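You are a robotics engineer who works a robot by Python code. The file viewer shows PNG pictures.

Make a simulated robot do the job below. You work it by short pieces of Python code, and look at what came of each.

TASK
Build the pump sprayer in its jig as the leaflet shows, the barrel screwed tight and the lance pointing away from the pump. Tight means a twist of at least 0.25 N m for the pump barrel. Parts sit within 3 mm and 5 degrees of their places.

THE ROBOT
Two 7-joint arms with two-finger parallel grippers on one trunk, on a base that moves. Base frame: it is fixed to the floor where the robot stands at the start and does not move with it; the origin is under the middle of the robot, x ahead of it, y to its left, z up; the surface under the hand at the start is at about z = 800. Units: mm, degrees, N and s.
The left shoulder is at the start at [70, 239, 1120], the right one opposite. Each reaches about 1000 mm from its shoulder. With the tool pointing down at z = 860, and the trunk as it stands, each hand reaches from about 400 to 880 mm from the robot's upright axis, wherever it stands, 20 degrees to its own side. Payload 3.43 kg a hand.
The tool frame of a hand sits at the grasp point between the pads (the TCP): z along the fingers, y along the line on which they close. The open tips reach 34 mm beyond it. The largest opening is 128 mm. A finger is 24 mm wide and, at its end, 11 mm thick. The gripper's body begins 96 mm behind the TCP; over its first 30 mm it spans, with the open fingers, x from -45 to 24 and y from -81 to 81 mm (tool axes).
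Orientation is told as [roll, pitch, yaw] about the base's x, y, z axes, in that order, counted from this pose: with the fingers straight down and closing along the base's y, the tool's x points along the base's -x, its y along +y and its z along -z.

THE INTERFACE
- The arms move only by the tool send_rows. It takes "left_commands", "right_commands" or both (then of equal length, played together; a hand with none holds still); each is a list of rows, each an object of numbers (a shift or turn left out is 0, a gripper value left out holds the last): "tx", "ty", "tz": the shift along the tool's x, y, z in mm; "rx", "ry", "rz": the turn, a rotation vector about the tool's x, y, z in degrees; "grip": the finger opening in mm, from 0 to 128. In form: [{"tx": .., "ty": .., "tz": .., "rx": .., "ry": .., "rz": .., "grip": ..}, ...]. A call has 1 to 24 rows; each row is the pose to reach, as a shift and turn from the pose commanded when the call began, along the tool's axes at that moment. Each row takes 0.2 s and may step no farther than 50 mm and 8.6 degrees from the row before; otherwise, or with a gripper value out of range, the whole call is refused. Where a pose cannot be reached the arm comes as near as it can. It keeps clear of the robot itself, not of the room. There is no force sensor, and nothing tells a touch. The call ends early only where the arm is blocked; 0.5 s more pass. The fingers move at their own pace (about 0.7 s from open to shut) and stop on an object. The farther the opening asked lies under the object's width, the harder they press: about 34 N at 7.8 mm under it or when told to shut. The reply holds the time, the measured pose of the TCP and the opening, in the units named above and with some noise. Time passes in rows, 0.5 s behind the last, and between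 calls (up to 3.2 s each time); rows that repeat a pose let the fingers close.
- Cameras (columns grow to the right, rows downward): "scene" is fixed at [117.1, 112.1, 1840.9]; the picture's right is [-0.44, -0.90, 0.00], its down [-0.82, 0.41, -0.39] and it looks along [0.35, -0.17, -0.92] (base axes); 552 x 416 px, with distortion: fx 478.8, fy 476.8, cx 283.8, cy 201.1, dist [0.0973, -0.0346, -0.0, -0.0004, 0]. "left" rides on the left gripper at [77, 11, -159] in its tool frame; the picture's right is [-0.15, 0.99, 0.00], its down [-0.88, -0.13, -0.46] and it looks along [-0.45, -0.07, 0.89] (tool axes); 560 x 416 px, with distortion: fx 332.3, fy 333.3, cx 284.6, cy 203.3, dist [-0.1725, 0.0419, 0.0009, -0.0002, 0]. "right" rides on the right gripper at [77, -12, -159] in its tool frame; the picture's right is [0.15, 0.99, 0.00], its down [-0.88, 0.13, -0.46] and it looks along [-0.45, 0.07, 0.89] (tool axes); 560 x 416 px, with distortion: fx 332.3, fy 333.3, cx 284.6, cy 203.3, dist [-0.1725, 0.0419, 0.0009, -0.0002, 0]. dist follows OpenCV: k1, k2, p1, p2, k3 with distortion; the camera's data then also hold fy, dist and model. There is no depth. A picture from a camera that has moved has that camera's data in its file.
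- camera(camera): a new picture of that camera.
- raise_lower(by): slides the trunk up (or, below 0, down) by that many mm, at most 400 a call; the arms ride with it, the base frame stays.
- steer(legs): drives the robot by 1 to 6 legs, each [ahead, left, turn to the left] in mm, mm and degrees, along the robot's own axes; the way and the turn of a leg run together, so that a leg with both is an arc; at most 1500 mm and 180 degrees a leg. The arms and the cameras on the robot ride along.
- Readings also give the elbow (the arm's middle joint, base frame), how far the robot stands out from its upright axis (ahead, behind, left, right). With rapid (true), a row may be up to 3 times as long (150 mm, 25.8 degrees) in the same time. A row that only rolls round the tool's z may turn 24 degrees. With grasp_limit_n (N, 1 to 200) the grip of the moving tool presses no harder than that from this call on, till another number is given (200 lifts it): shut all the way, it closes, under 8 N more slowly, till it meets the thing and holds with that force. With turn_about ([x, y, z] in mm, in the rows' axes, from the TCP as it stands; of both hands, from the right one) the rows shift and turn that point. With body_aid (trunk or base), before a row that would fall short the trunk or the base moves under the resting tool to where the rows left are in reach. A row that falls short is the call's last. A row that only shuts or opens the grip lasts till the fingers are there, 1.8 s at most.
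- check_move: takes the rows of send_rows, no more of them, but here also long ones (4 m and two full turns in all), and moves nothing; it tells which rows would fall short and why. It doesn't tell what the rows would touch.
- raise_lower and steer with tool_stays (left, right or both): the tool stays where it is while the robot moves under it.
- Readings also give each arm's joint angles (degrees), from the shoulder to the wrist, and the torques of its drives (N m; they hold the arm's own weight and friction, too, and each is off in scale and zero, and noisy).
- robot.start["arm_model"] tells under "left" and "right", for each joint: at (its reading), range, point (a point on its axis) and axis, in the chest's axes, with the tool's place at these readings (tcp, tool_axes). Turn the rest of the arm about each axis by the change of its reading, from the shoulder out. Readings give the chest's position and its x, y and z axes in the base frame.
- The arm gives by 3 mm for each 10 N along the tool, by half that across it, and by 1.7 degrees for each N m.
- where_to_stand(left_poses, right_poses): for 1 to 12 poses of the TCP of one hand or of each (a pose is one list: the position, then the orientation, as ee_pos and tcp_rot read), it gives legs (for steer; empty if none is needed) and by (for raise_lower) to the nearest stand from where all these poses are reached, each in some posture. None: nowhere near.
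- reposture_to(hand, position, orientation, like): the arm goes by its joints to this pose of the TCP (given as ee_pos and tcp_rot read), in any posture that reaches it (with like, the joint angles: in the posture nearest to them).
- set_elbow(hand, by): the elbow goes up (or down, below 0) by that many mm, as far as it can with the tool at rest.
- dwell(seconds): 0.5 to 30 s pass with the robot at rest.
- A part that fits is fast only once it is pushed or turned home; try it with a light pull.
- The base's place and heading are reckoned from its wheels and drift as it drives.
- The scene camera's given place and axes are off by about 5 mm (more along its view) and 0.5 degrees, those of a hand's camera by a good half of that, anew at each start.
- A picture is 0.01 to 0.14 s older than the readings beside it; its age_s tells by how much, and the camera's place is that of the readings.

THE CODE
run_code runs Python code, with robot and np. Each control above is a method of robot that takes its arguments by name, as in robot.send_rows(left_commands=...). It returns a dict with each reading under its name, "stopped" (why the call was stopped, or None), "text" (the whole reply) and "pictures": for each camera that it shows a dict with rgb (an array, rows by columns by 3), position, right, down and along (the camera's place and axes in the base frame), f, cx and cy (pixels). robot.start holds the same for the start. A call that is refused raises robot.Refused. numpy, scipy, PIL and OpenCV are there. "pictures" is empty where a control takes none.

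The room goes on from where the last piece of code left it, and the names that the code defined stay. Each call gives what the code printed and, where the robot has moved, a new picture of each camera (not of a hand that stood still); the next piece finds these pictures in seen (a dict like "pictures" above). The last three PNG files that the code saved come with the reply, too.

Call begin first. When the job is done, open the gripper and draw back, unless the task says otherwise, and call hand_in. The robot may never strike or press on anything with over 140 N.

Request:
begin()

```text
The code runs in /workdir/runs/start0.
time_s: 0.0
left_ee_pos: [578.7, 168.8, 1193.4]
left_tcp_rot: [0.0, 0.1, 0.1]
left_finger_gap: 128.0
left_joint angles: [113.0, 30.5, -75.8, 88.6, -69.0, 115.2, -114.5]
left_joint torques: [21.15, -3.67, 5.52, -2.98, 0.3, 0.01, 0.11]
left_elbow: [422.0, 429.2, 1280.8]
right_ee_pos: [498.8, -337.4, 1164.4]
right_tcp_rot: [0.0, 0.1, 0.1]
right_finger_gap: 127.9
right_joint angles: [-18.9, 138.7, 32.1, 105.7, 134.9, -82.0, 34.6]
right_joint torques: [12.85, 11.11, 4.96, -4.56, -0.18, 0.03, 0.01]
right_elbow: [203.7, -509.8, 1428.4]
trunk travel left (down, up): [-600.0, 340.0]
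robot x, y, heading: [0.2, 0.7, 0.3]
stands out: [632.0, 299.0, 510.0, 598.0]
chest position: [3.6, -0.7, 1119.7]
chest axes: [[1.0, 0.0, -0.0037], [0.0, 1.0, 0.0005], [0.0037, -0.0005, 1.0]]
at 0 s; pictures: scene, right, left
```

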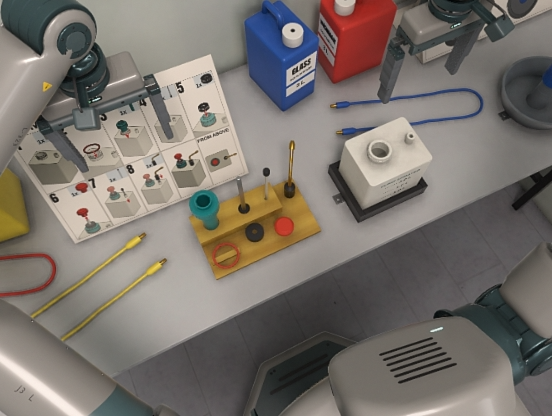

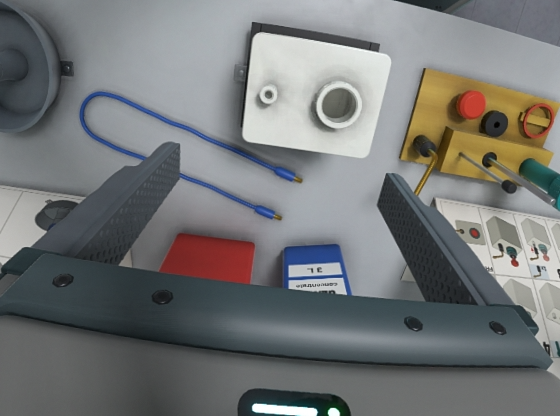

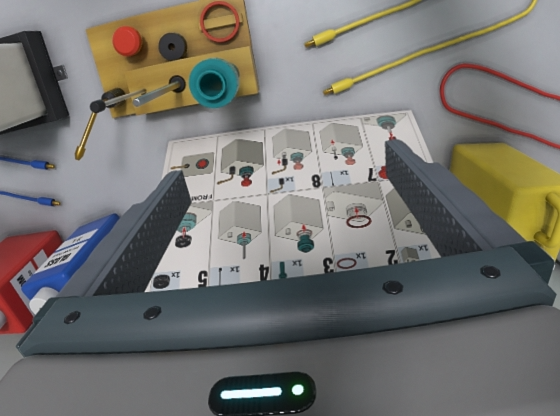

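```python
import numpy as np, cv2, json
from PIL import Image
print(robot.start.keys())
for k,v in robot.start.items():
    if k not in ('pictures','text'): print(k, v)
for k,p in robot.start['pictures'].items():
    print(k, {a:(b if a!='rgb' else b.shape) for a,b in p.items()})
def up(img, name, s=3, box=None):
    if box is not None:
        x0,y0,x1,y1=box; img=img[y0:y1,x0:x1]
    Image.fromarray(cv2.resize(img,None,fx=s,fy=s,interpolation=cv2.INTER_CUBIC)).save(name)
P=robot.start['pictures']
up(P['scene']['rgb'],'a.png',4,(0,40,280,290))
up(P['scene']['rgb'],'b.png',4,(170,90,450,290))
```

```text
dict_keys(['stopped', 'text', 'time_s', 'left_ee_pos', 'left_tcp_rot', 'left_finger_gap', 'left_joint angles', 'left_joint torques', 'left_elbow', 'right_ee_pos', 'right_tcp_rot', 'right_finger_gap', 'right_joint angles', 'right_joint torques', 'right_elbow', 'trunk travel left (down, up)', 'robot x, y, heading', 'stands out', 'chest position', 'chest axes', 'pictures', 'arm_model'])
stopped None
time_s 0.0
left_ee_pos [578.7, 168.8, 1193.4]
left_tcp_rot [0.0, 0.1, 0.1]
left_finger_gap 128.0
left_joint angles [113.0, 30.5, -75.8, 88.6, -69.0, 115.2, -114.5]
left_joint torques [21.15, -3.67, 5.52, -2.98, 0.3, 0.01, 0.11]
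left_elbow [422.0, 429.2, 1280.8]
right_ee_pos [498.8, -337.4, 1164.4]
right_tcp_rot [0.0, 0.1, 0.1]
right_finger_gap 127.9
right_joint angles [-18.9, 138.7, 32.1, 105.7, 134.9, -82.0, 34.6]
right_joint torques [12.85, 11.11, 4.96, -4.56, -0.18, 0.03, 0.01]
right_elbow [203.7, -509.8, 1428.4]
trunk travel left (down, up) [-600.0, 340.0]
robot x, y, heading [0.2, 0.7, 0.3]
stands out [632.0, 299.0, 510.0, 598.0]
chest position [3.6, -0.7, 1119.7]
chest axes [[1.0, 0.0, -0.0037], [0.0, 1.0, 0.0005], [0.0037, -0.0005, 1.0]]
arm_model {'left': {'at': [113.04, 30.48, -75.78, 88.63, -68.95, 115.17, -114.5], 'range': [[-66.0, 170.0], [-23.0, 147.0], [-147.0, 147.0], [2.0, 144.0], [-164.0, 164.0], [-115.0, 115.0], [-172.0, 172.0]], 'point': [[65.9, 163.9, 0.5], [65.9, 240.0, 0.5], [167.6, 305.2, 44.2], [416.7, 430.2, 159.8], [482.5, 358.7, 216.7], [568.0, 170.4, 314.7], [568.4, 170.4, 259.7]], 'axis': [[0.0, -1.0, 0.0005], [-0.3948, 0.0005, 0.9188], [-0.7918, -0.5074, -0.3399], [0.4972, -0.2122, -0.8413], [-0.3737, 0.8228, -0.4283], [0.9094, 0.4159, 0.0056], [-0.0065, 0.0007, 1.0]], 'slides': [False, False, False, False, False, False, False], 'tcp': [569.5, 170.3, 78.8], 'tool_axes': [[-1.0, -0.0014, -0.0065], [-0.0014, 1.0, -0.0007], [0.0065, -0.0007, -1.0]]}, 'right': {'at': [-18.91, 138.71, 32.14, 105.68, 134.87, -82.03, 34.64], 'range': [[-66.0, 170.0], [-23.0, 147.0], [-147.0, 147.0], [2.0, 144.0], [-164.0, 164.0], [-115.0, 115.0], [-172.0, 172.0]], 'point': [[65.9, -162.7, 0.7], [65.9, -238.8, 0.7], [96.8, -323.6, 92.2], [198.9, -508.4, 307.7], [302.4, -464.9, 316.2], [489.0, -336.0, 285.6], [489.4, -336.1, 230.6]], 'axis': [[0.0, -1.0, 0.0005], [-0.9472, 0.0002, 0.3206], [0.2408, -0.6596, 0.712], [-0.3247, 0.6366, 0.6995], [0.8155, 0.5631, -0.1338], [0.5686, -0.8226, 0.004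], [0.0063, -0.0005, -1.0]], 'slides': [False, False, False, False, False, False, False], 'tcp': [490.5, -336.1, 49.6], 'tool_axes': [[-1.0, -0.0003, -0.0063], [-0.0003, 1.0, -0.0005], [0.0063, -0.0005, -1.0]]}}
scene {'position': array([ 117.1,  112.1, 1840.9]), 'right': array([-0.4424, -0.8968,  0.    ]), 'down': array([-0.8241,  0.4065, -0.3944]), 'along': array([ 0.3537, -0.1745, -0.9189]), 'f': 478.8, 'cx': 283.8, 'cy': 201.1, 'fy': 476.8, 'dist': array([ 0.0973, -0.0346, -0.    , -0.0004,  0.    ]), 'model': 'radial', 'age_s': 0.018, 'rgb': (416, 552, 3)}
right {'position': array([ 423.1, -348.6, 1323.2]), 'right': array([-0.1475,  0.9891,  0.0018]), 'down': array([0.8806, 0.1304, 0.4556]), 'along': array([ 0.4504,  0.0687, -0.8901]), 'f': 332.3, 'cx': 284.6, 'cy': 203.3, 'fy': 333.3, 'dist': array([-0.1725,  0.0419,  0.0009, -0.0002,  0.    ]), 'model': 'radial', 'age_s': 0.038, 'rgb': (416, 560, 3)}
left {'position': array([ 502.4,  179.8, 1352.5]), 'right': array([1.442e-01, 9.895e-01, 1.000e-04]), 'down': array([ 0.8812, -0.1285,  0.4548]), 'along': array([ 0.4501, -0.0655, -0.8905]), 'f': 332.3, 'cx': 284.6, 'cy': 203.3, 'fy': 333.3, 'dist': array([-0.1725,  0.0419,  0.0009, -0.0002,  0.    ]), 'model': 'radial', 'age_s': 0.041, 'rgb': (416, 560, 3)}
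at 0 s; pictures: a.png, b.png
```

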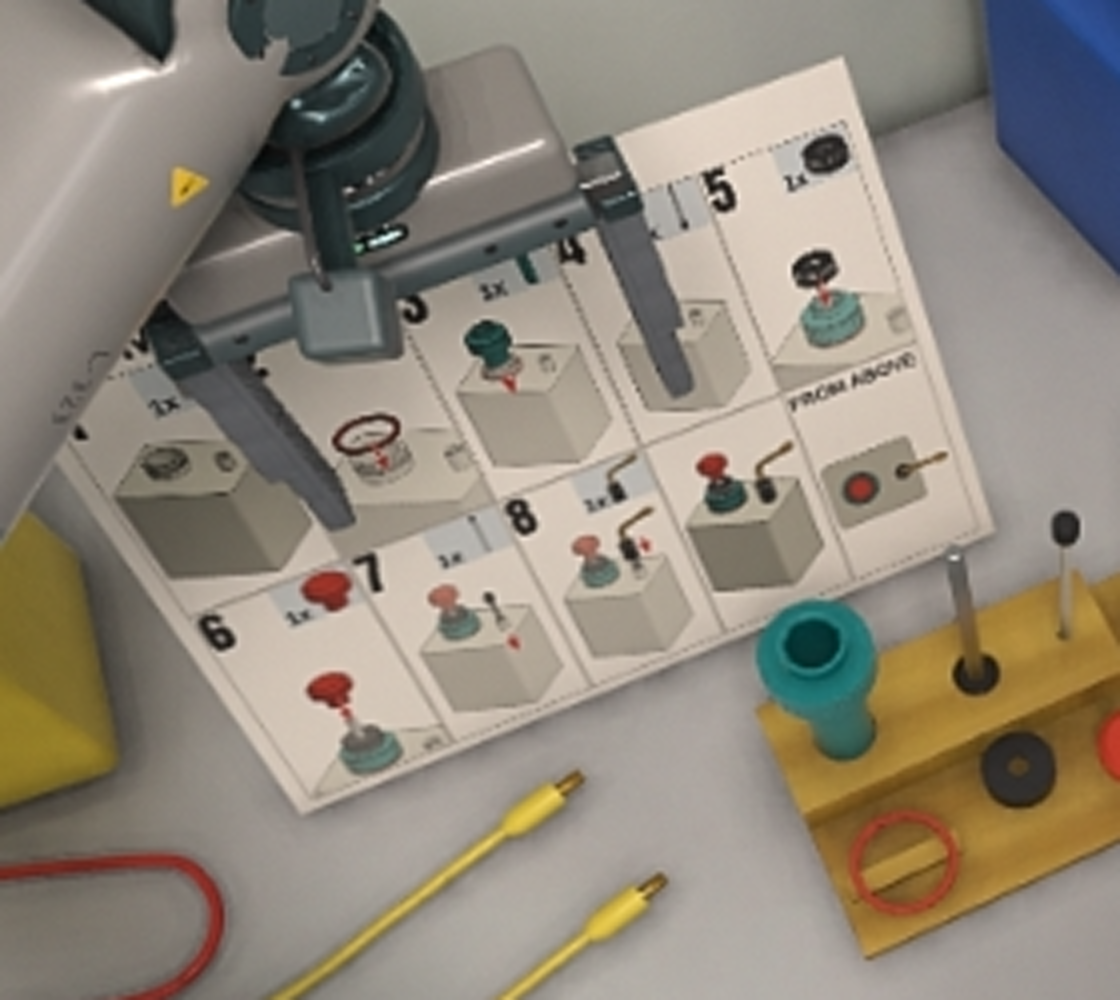

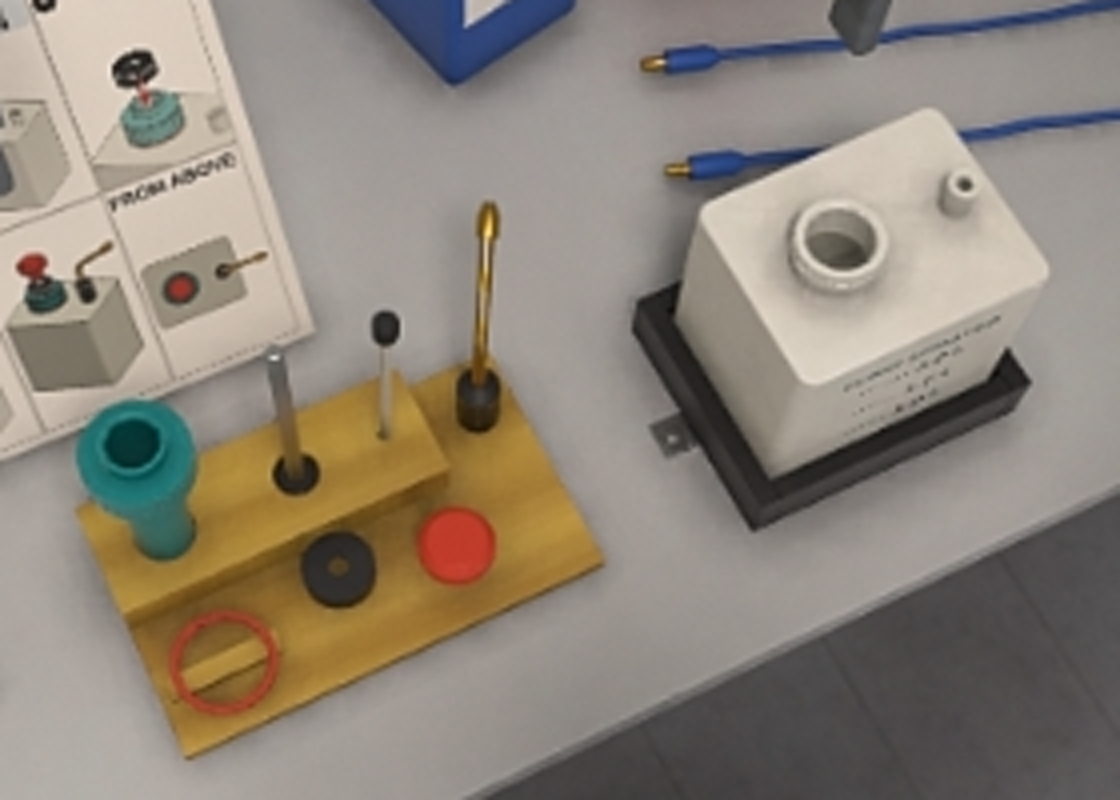

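```python
from scipy.spatial.transform import Rotation as Rot
R0=np.diag([-1.,1,-1])
def rpy2R(r): return Rot.from_euler('xyz',r,degrees=True).as_matrix()@R0
def R2rpy(R): return Rot.from_matrix(R@R0.T).as_euler('xyz',degrees=True)
def Kof(p): return np.array([[p['f'],0,p['cx']],[0,p.get('fy',p['f']),p['cy']],[0,0,1.]])
def Rc(p):
    M=np.stack([p['right'],p['down'],p['along']],1); U,S,V=np.linalg.svd(M); return U@V
def ray(p,uv):
    x=cv2.undistortPointsIter(np.array([[uv]],float),Kof(p),np.array(p['dist'],float),None,None,(3,50,1e-9))[0,0]
    d=Rc(p)@np.array([x[0],x[1],1]); return np.array(p['position'],float), d/np.linalg.norm(d)
def onz(p,uv,z):
    o,d=ray(p,uv); return o+d*(z-o[2])/d[2]
def proj(p,X):
    X=np.atleast_2d(np.array(X,float)); Xc=(X-p['position'])@Rc(p)
    uv,_=cv2.projectPoints(Xc,np.zeros(3),np.zeros(3),Kof(p),np.array(p['dist'],float)); return uv[:,0]
def tri(obs):
    A=np.zeros((3,3));b=np.zeros(3);rs=[]
    for p,uv in obs:
        o,d=ray(p,uv);M=np.eye(3)-np.outer(d,d);A+=M;b+=M@o;rs.append((o,M))
    X=np.linalg.solve(A,b); return X,[round(float(np.linalg.norm(M@(X-o))),2) for o,M in rs]
np.set_printoptions(precision=2,suppress=True,linewidth=150)
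S,Rr,L=P['scene'],P['right'],P['left']
print('neck',tri([(S,(379.5,150)),(Rr,(339,105))]))
print('small',tri([(S,(411,136)),(Rr,(267,95))]))
print('barrel',tri([(S,(203,201)),(L,(212,85))]))
print('knob',tri([(S,(284.5,226)),(L,(126,41)),(Rr,(472,104))]))
print('cap',tri([(S,(254.5,232)),(L,(173,46)),(Rr,(495,125))]))
print('ring',tri([(S,(226,255.5)),(L,(221,22)),(Rr,(539,121))]))
print('leaf BL',tri([(S,(76,243)),(L,(410,110))]))
print('leaf BR',tri([(S,(248.5,172)),(L,(168,141))]))
print('leaf TR ray', [onz(S,(210,54),z) for z in (850,900,950,1000)])
print('lance tip',tri([(S,(292,142)),(L,(79,157))]))
```

```text
neck (array([ 474.75, -282.49,  965.23]), [4.54, 4.54])
small (array([ 476.68, -360.4 ,  959.99]), [4.89, 4.89])
barrel (array([538.44,  87.2 , 939.39]), [1.93, 1.93])
knob (array([456.5 , -53.67, 832.53]), [6.32, 3.36, 3.95])
cap (array([479.86,  10.93, 815.04]), [6.77, 1.81, 5.7])
ring (array([457.68,  91.37, 815.08]), [6.93, 3.27, 4.64])
leaf BL (array([643.06, 383.18, 776.78]), [0.34, 0.34])
leaf BR (array([631.3 , -46.07, 791.73]), [2.8, 2.8])
leaf TR ray [array([951.73, -88.75, 850.  ]), array([909.62, -78.62, 900.  ]), array([867.5 , -68.48, 950.  ]), array([ 825.39,  -58.35, 1000.  ])]
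lance tip (array([ 603.87, -148.95,  902.01]), [3.22, 3.22])
at 0 s; pictures: none, as the robot has not moved
```

```python
last=dict(robot.start)
cmd={}
def meas(h,r=None):
    r=r or last
    return np.array(r[h+'_ee_pos'],float), rpy2R(r[h+'_tcp_rot'])
def sync(h): cmd[h]=meas(h)
sync('left');sync('right')
def upd(r):
    for k,v in r.items():
        if k!='pictures': last[k]=v
    return r
def st(h):
    print(h,last[h+'_ee_pos'],last[h+'_tcp_rot'],'gap',last[h+'_finger_gap'],'q',last[h+'_joint angles'],'t',last['time_s'], 'STOP:'+str(last['stopped']) if last['stopped'] else '')
def mkrows(h,poses,grip=None):
    p0,Q0=cmd[h]; rows=[]
    for p,Q in poses:
        t=Q0.T@(p-p0); rv=Rot.from_matrix(Q0.T@Q).as_rotvec(degrees=True)
        row=dict(tx=t[0],ty=t[1],tz=t[2],rx=rv[0],ry=rv[1],rz=rv[2]); row={k:float(v) for k,v in row.items()}
        if grip is not None: row['grip']=float(grip)
        rows.append(row)
    return rows
def play(h,poses,grip=None,**kw):
    r=None
    for i in range(0,len(poses),24):
        ch=poses[i:i+24]
        r=upd(robot.send_rows(**{h+'_commands':mkrows(h,ch,grip)},**kw))
        if r['stopped']:
            print('STOPPED',r['stopped']); sync(h); return r
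        cmd[h]=(ch[-1][0].copy(),ch[-1][1].copy())
    return r
def interp(a,b,step=40,rstep=8):
    (p0,Q0),(p1,Q1)=a,b
    rv=Rot.from_matrix(Q0.T@Q1).as_rotvec()
    n=int(max(1,np.ceil(np.linalg.norm(p1-p0)/step),np.ceil(np.degrees(np.linalg.norm(rv))/rstep)))
    return [(p0+(p1-p0)*k/n,Q0@Rot.from_rotvec(rv*k/n).as_matrix()) for k in range(1,n+1)]
def toR(h,rot):
    if rot is None: return cmd[h][1]
    rot=np.array(rot,float)
    return rot if rot.shape==(3,3) else rpy2R(rot)
def go(h,p=None,rot=None,grip=None,step=40,rstep=8,hold=0,v=True,**kw):
    p=cmd[h][0] if p is None else np.array(p,float)
    poses=interp(cmd[h],(p,toR(h,rot)),step,rstep); poses+= [poses[-1]]*hold
    r=play(h,poses,grip,**kw)
    if v: st(h)
    return r
def rel(h,d,**kw): return go(h,cmd[h][0]+np.array(d,float),**kw)
def chk(h,*pr):
    poses=[(np.array(p,float),toR(h,rot)) for p,rot in pr]
    r=robot.check_move(**{h+'_commands':mkrows(h,poses)}); print(r['text']); return r
def grip(h,g,**kw):
    r=upd(robot.send_rows(**{h+'_commands':[{'grip':float(g)}]},**kw)); st(h); return r
pics={}
def snap(c,name=None):
    r=upd(robot.camera(camera=c)); p=r['pictures'][c]
    if c!='scene': p['tcp']=meas(c); p['cmd']=(cmd[c][0].copy(),cmd[c][1].copy()); p['hand']=c
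    if name: pics[name]=p
    return p
go('left',[640,160,1060],[0,-19,0])
p=snap('left','leaf1'); up(np.ascontiguousarray(p['rgb'][::-1,::-1]),'a.png',3,(0,100,560,416))
print(last['text'])
```

```text
left [638.2, 164.4, 1062.2] [0.0, -19.0, -0.3] gap 128.0 q [108.0, 36.2, -88.5, 105.4, -90.7, 91.0, -111.1] t 2.1 
taken
at 2 s; pictures: scene, left, a.png
```

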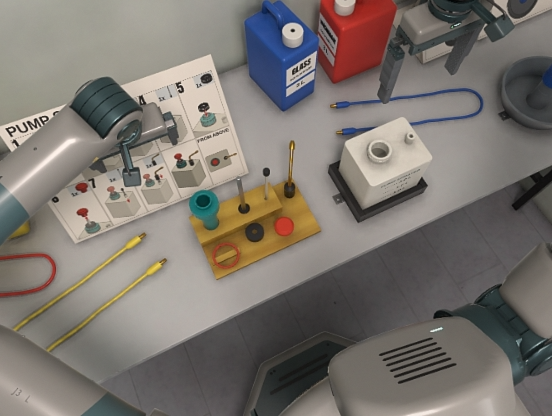

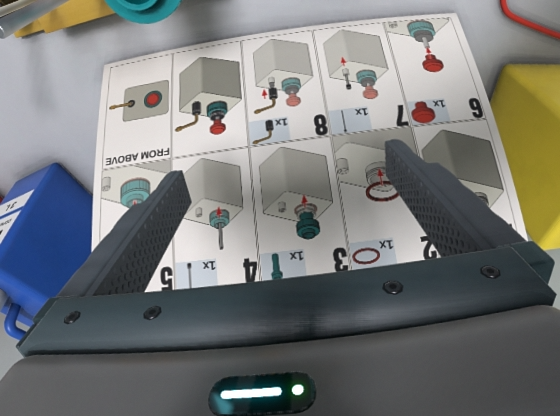

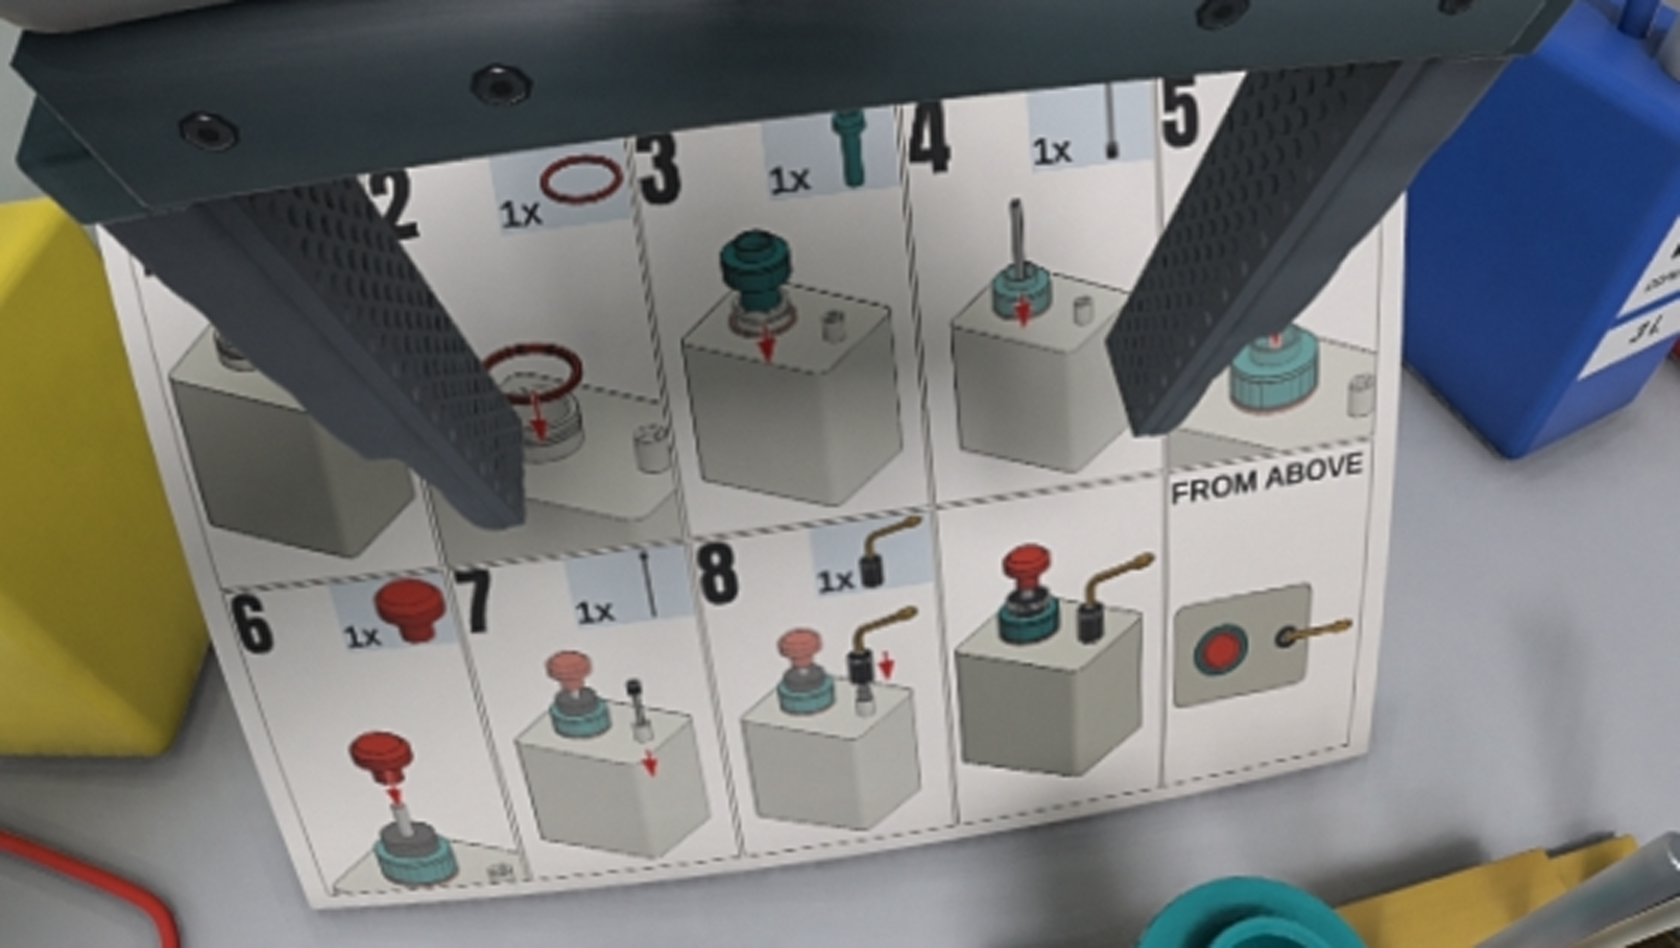

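```python
upd(robot.dwell(seconds=0.5)); st('left'); print(last['text'])
go('left',[660,260,1100],[0,-42,0])
p=snap('left','leaf2'); up(np.ascontiguousarray(p['rgb'][::-1,::-1]),'a.png',3,(0,100,560,416)); st('left')
go('left',[660,60,1100],[0,-42,0])
p=snap('left','leaf3'); up(np.ascontiguousarray(p['rgb'][::-1,::-1]),'b.png',3,(0,100,560,416)); st('left')
```

```text
left [638.2, 164.5, 1062.2] [0.1, -19.1, -0.2] gap 128.0 q [108.0, 36.2, -88.5, 105.4, -90.7, 91.0, -111.1] t 2.6 
time_s: 2.6
left_ee_pos: [638.2, 164.5, 1062.2]
left_tcp_rot: [0.1, -19.1, -0.2]
left_finger_gap: 128.0
left_joint angles: [108.0, 36.2, -88.5, 105.4, -90.7, 91.0, -111.1]
left_joint torques: [21.54, -3.27, 5.33, -3.14, 0.04, -0.09, 0.08]
left_elbow: [417.5, 464.1, 1233.9]
right_ee_pos: [498.9, -337.2, 1164.3]
right_tcp_rot: [0.1, 0.1, 0.1]
right_finger_gap: 127.9
right_joint angles: [-18.9, 138.7, 32.2, 105.6, 134.9, -82.1, 34.6]
right_joint torques: [12.78, 11.94, 5.32, -4.53, -0.18, 0.06, 0.04]
right_elbow: [203.7, -509.8, 1428.4]
trunk travel left (down, up): [-600.0, 340.0]
robot x, y, heading: [0.2, 0.7, 0.3]
stands out: [661.0, 299.0, 534.0, 598.0]
chest position: [3.6, -0.6, 1119.2]
chest axes: [[1.0, 0.0, -0.0037], [0.0, 1.0, 0.0004], [0.0037, -0.0004, 1.0]]
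left [658.6, 262.6, 1101.5] [0.1, -41.9, -0.3] gap 128.0 q [109.5, 52.0, -88.7, 118.0, -110.2, 82.0, -113.0] t 4.0 
left [658.6, 262.6, 1101.5] [0.1, -41.9, -0.3] gap 128.0 q [109.5, 52.0, -88.7, 118.0, -110.2, 82.0, -113.0] t 4.0 
left [659.4, 61.6, 1101.0] [0.4, -42.0, -0.2] gap 128.0 q [109.5, 25.7, -88.9, 111.7, -112.2, 89.5, -94.2] t 5.5 
left [659.4, 61.6, 1101.0] [0.4, -42.0, -0.2] gap 128.0 q [109.5, 25.7, -88.9, 111.7, -112.2, 89.5, -94.2] t 5.5
at 6 s; pictures: scene, left, a.png, b.png
```

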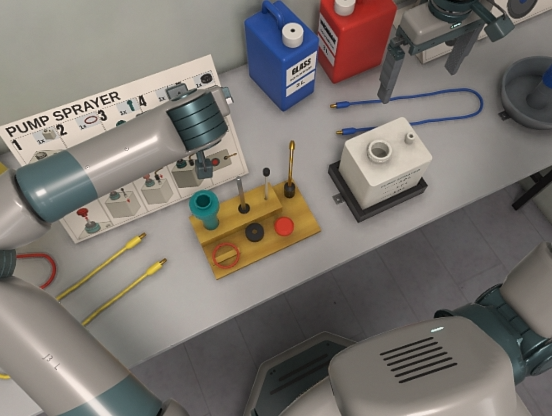

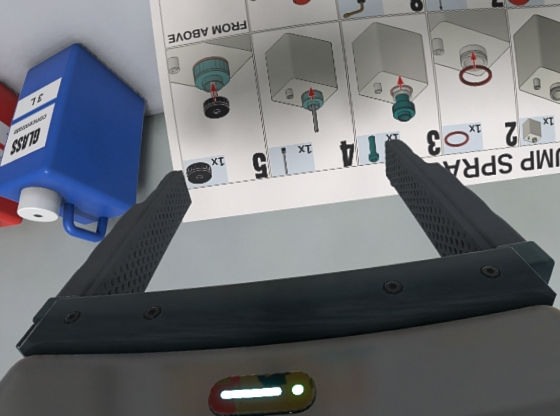

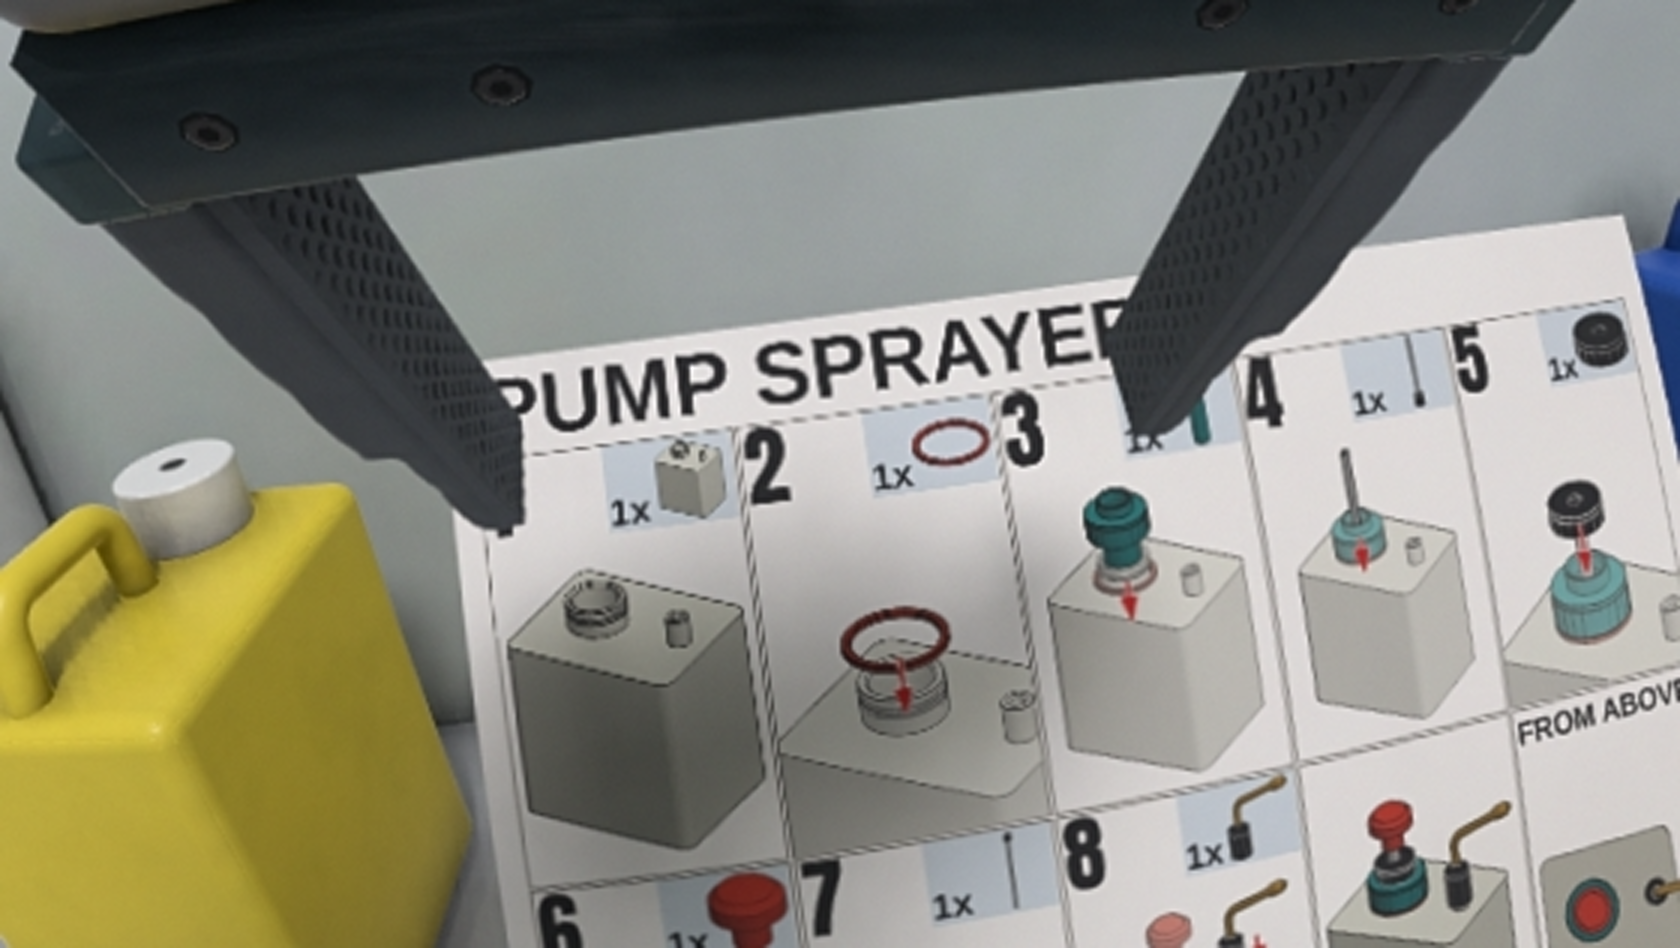

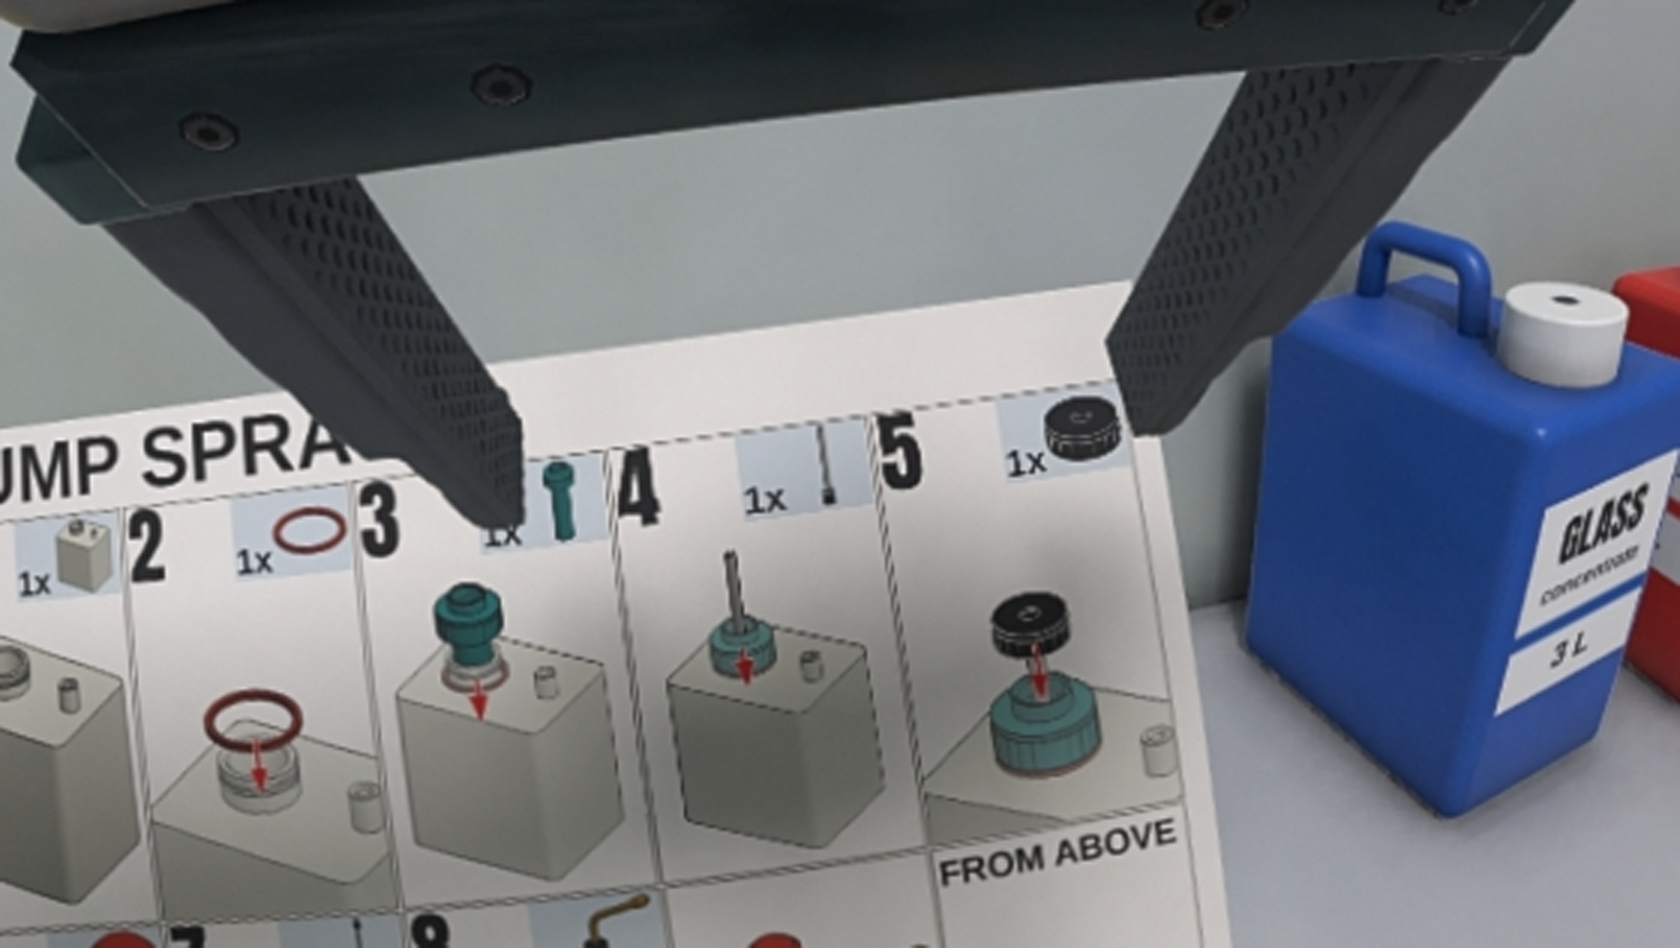

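```python
def settle(h,p,rot,n=2,tol=0.3,**kw):
    p=np.array(p,float); Q=toR(h,rot).copy()
    sync(h); r=go(h,p,Q,v=False,**kw)
    if r['stopped']: st(h); return r
    for i in range(n):
        pm,Qm=meas(h)
        if np.linalg.norm(pm-p)<tol and Rot.from_matrix(Qm.T@Q).magnitude()<np.radians(0.2): break
        sync(h); r=go(h,p,Q,v=False)
    sync(h); st(h); return r
settle('left',[540,30,1050],[0,0,0])
p=snap('left','L1'); up(p['rgb'],'a.png',3,(60,0,500,280))
settle('left',[500,80,1050],[0,0,-60])
p=snap('left','L2'); up(p['rgb'],'b.png',3,(60,0,500,280))
chk('left',([480,150,1000],[0,-45,-90]),([450,200,950],[0,-60,-90]))
```

```text
left [538.2, 29.2, 1051.3] [0.0, -0.2, 0.0] gap 128.0 q [104.5, 20.3, -82.6, 102.3, -74.3, 98.8, -95.9] t 8.6 
left [500.2, 79.3, 1050.0] [0.0, 0.2, -59.8] gap 128.0 q [103.1, 27.3, -79.4, 112.5, -72.6, 100.7, -151.8] t 12.2 
left hand would fall short: row 1, 2 (row 1: joint 6, 7 at its end (1 is at the shoulder); short by 36.0 mm and 22.0 degrees; another posture of the arm reaches the last pose; with body_aid the robot looks for a place from which the rows are in reach)
at 12 s; pictures: scene, left, a.png, b.png
```

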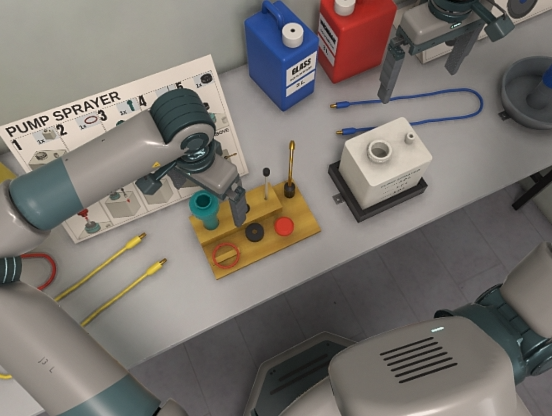

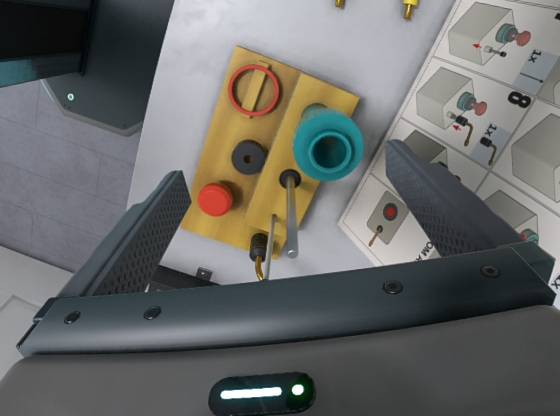

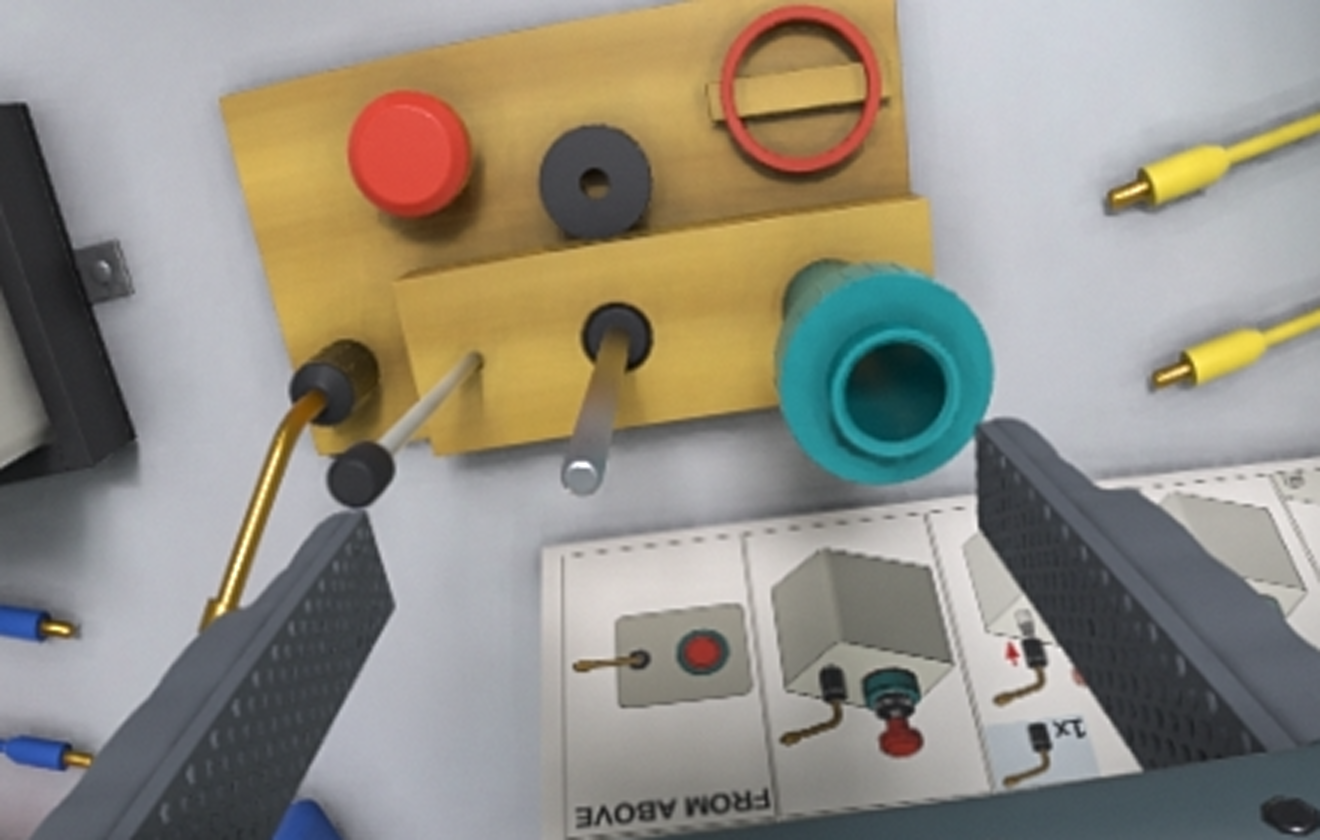

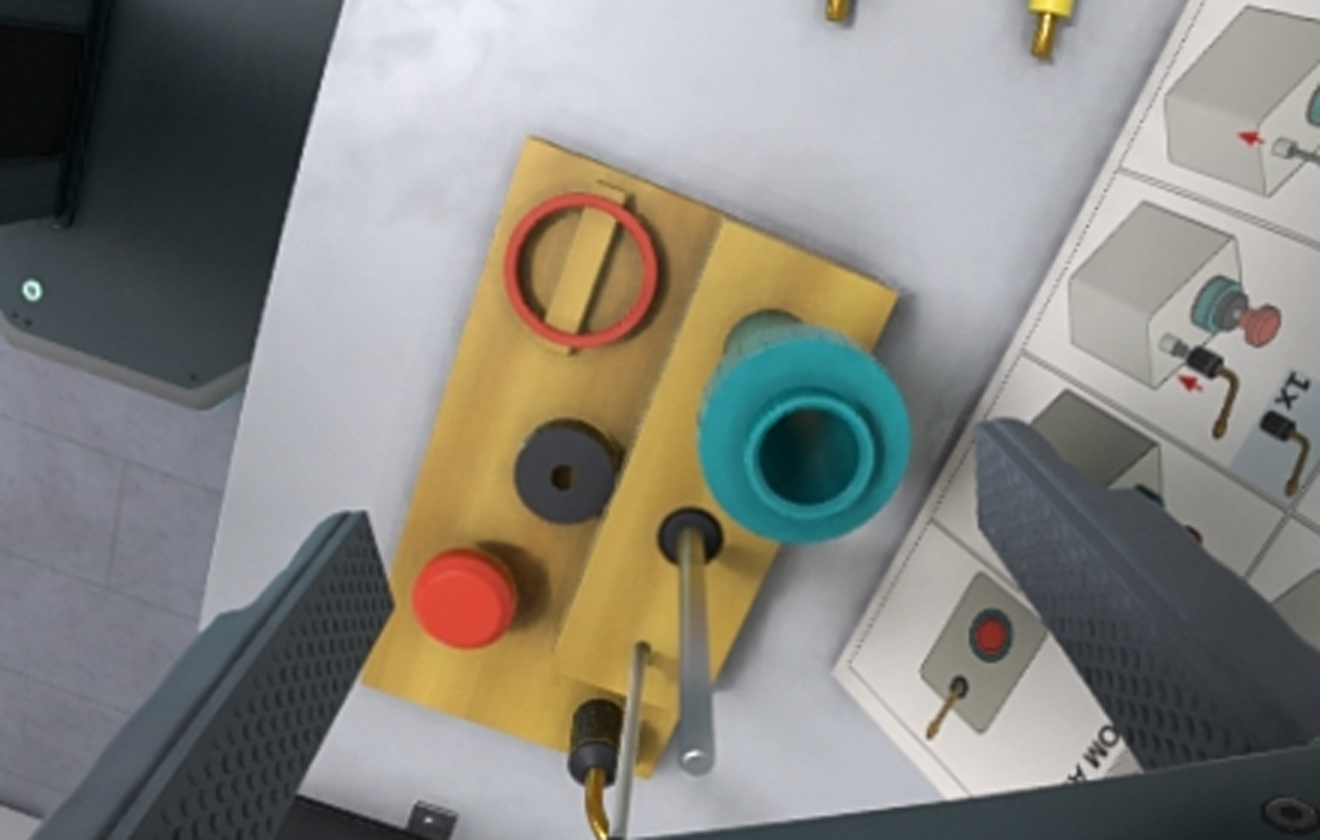

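```python
def test(h,ds):
    for d in ds:
        a=np.array(last[h+'_ee_pos']); rel(h,d,v=False); b=np.array(last[h+'_ee_pos'])
        print(d,b-a,'cmd-meas',cmd[h][0]-b,last[h+'_tcp_rot'],last['chest position'])
test('left',[(0,0,0),(0,0,0),(1,0,0),(1,0,0),(1,0,0),(-1,0,0),(-1,0,0),(-1,0,0),(0,1,0),(0,1,0),(0,-2,0),(0,0,1),(0,0,1),(0,0,-2),(20,0,0),(0,0,0),(-20,0,0),(0,0,0)])
```

```text
(0, 0, 0) [ 1.7  0.6 -0.7] cmd-meas [-1.7 -0.6  0.7] [-0.1, 0.2, -59.7] [4.0, -1.3, 1121.5]
(0, 0, 0) [ 0.  -0.1  0. ] cmd-meas [-1.7 -0.5  0.7] [-0.1, 0.2, -59.7] [4.0, -1.3, 1121.5]
(1, 0, 0) [-1.4 -0.6 -0.4] cmd-meas [0.7 0.1 1.1] [-0.1, 0.2, -59.7] [4.0, -1.3, 1121.5]
(1, 0, 0) [ 2.1 -0.5  2. ] cmd-meas [-0.4  0.6 -0.9] [-0.1, 0.2, -59.7] [4.0, -1.2, 1121.5]
(1, 0, 0) [-0.1  1.1 -0.9] cmd-meas [ 0.7 -0.5  0. ] [0.0, 0.2, -59.7] [4.0, -1.3, 1121.5]
(-1, 0, 0) [-0.1  0.1 -0.9] cmd-meas [-0.2 -0.6  0.9] [0.0, 0.2, -59.7] [4.0, -1.3, 1121.5]
(-1, 0, 0) [-1.5  0.8 -0.7] cmd-meas [ 0.3 -1.4  1.6] [0.0, 0.2, -59.7] [4.0, -1.2, 1121.5]
(-1, 0, 0) [-0.5 -0.1  0.3] cmd-meas [-0.2 -1.3  1.3] [0.0, 0.2, -59.8] [4.0, -1.3, 1121.5]
(0, 1, 0) [0.  0.  0.1] cmd-meas [-0.2 -0.3  1.2] [0.0, 0.2, -59.8] [4.0, -1.2, 1121.5]
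(0, 1, 0) [-0.1  1.2  0.6] cmd-meas [-0.1 -0.5  0.6] [0.0, 0.2, -59.7] [4.0, -1.2, 1121.5]
(0, -2, 0) [ 0.5 -3.   0.2] cmd-meas [-0.6  0.5  0.4] [0.0, 0.2, -59.7] [4.0, -1.3, 1121.5]
(0, 0, 1) [-1.9  1.7  1.4] cmd-meas [ 1.3 -1.2  0. ] [0.0, 0.2, -59.8] [3.9, -1.3, 1121.5]
(0, 0, 1) [ 1.5 -0.7  1.7] cmd-meas [-0.2 -0.5 -0.7] [0.0, 0.2, -59.8] [4.0, -1.2, 1121.5]
(0, 0, -2) [ 0.3  0.4 -1.3] cmd-meas [-0.5 -0.9 -1.4] [-0.1, 0.2, -59.7] [4.0, -1.2, 1121.5]
(20, 0, 0) [19.   1.2 -1.5] cmd-meas [ 0.5 -2.1  0.1] [-0.1, 0.2, -59.8] [4.0, -1.3, 1121.5]
(0, 0, 0) [ 0.1 -0.2  0. ] cmd-meas [ 0.4 -1.9  0.1] [0.0, 0.2, -59.8] [4.0, -1.3, 1121.5]
(-20, 0, 0) [-20.   -2.3   0.7] cmd-meas [ 0.4  0.4 -0.6] [0.1, 0.1, -59.7] [4.1, -0.4, 1117.1]
(0, 0, 0) [ 0.6  0.5 -1.7] cmd-meas [-0.2 -0.1  1.1] [0.0, 0.2, -59.7] [4.6, -0.3, 1117.1]
at 22 s; pictures: scene
```

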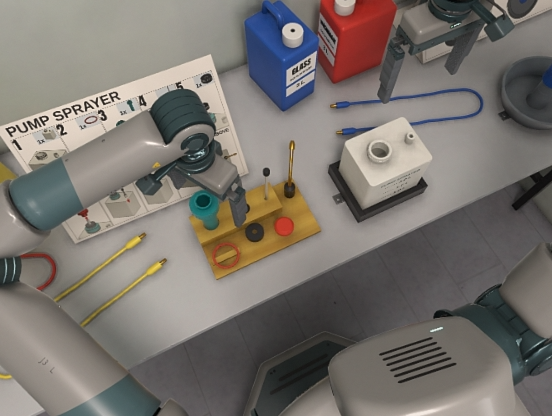

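```python
go('left',[520,200,1080],[0,0,-10])
p=snap('left','L3')
for pr in [([520,220,1000],[-45,0,0]),([520,230,960],[-60,0,0]),([450,200,980],[0,-45,-50]),([430,60,1000],[0,-40,0]),([520,230,960],[0,60,90])]:
    print(pr); chk('left',pr)
```

```text
left [517.3, 200.2, 1078.7] [-0.6, 0.1, -10.2] gap 128.0 q [108.9, 42.4, -82.7, 111.9, -69.0, 102.5, -117.3] t 23.4 
([520, 220, 1000], [-45, 0, 0])
every row is in reach
([520, 230, 960], [-60, 0, 0])
every row is in reach
([450, 200, 980], [0, -45, -50])
left hand would fall short: row 1 (row 1: joint 4 at its end (1 is at the shoulder); short by 26.0 mm and 13.0 degrees; the last pose is in reach with the trunk moved by -100.0 mm; with body_aid the robot looks for a place from which the rows are in reach)
([430, 60, 1000], [0, -40, 0])
left hand would fall short: row 1 (row 1: joint 4 at its end (1 is at the shoulder); short by 40.0 mm and 9.0 degrees; the last pose is in reach with the trunk moved by -100.0 mm; with body_aid the robot looks for a place from which the rows are in reach)
([520, 230, 960], [0, 60, 90])
every row is in reach
at 23 s; pictures: scene, left
```

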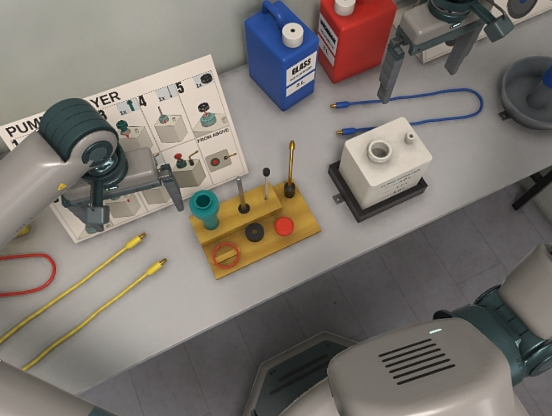

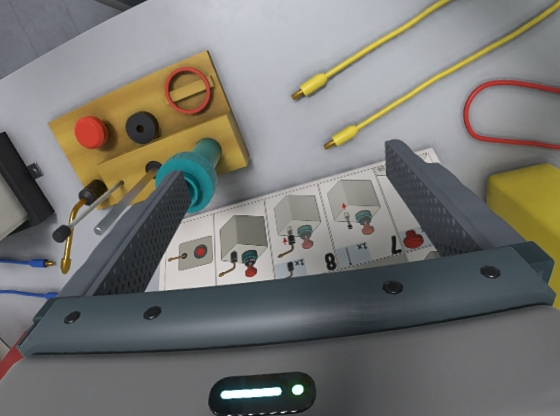

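```python
go('left',[470,220,1000],[-45,0,0])
p=snap('left','L4'); up(np.rot90(p['rgb'],-1).copy(),'a.png',3,(120,120,416,460))
go('left',[450,200,930],[-65,0,0])
p=snap('left','L5'); up(np.rot90(p['rgb'],-1).copy(),'b.png',3,(120,120,416,460))
print(last['left_elbow'])
```

```text
left [470.7, 220.2, 998.9] [-45.0, -0.1, 0.0] gap 128.0 q [84.7, 70.8, -75.3, 123.6, -57.6, 63.4, -131.9] t 25.6 
left [450.5, 202.7, 929.9] [-65.1, 0.4, 0.1] gap 128.0 q [63.9, 75.0, -75.0, 123.9, -42.2, 44.5, -160.0] t 26.8 
[202.8, 644.4, 1065.3]
at 27 s; pictures: scene, left, a.png, b.png
```

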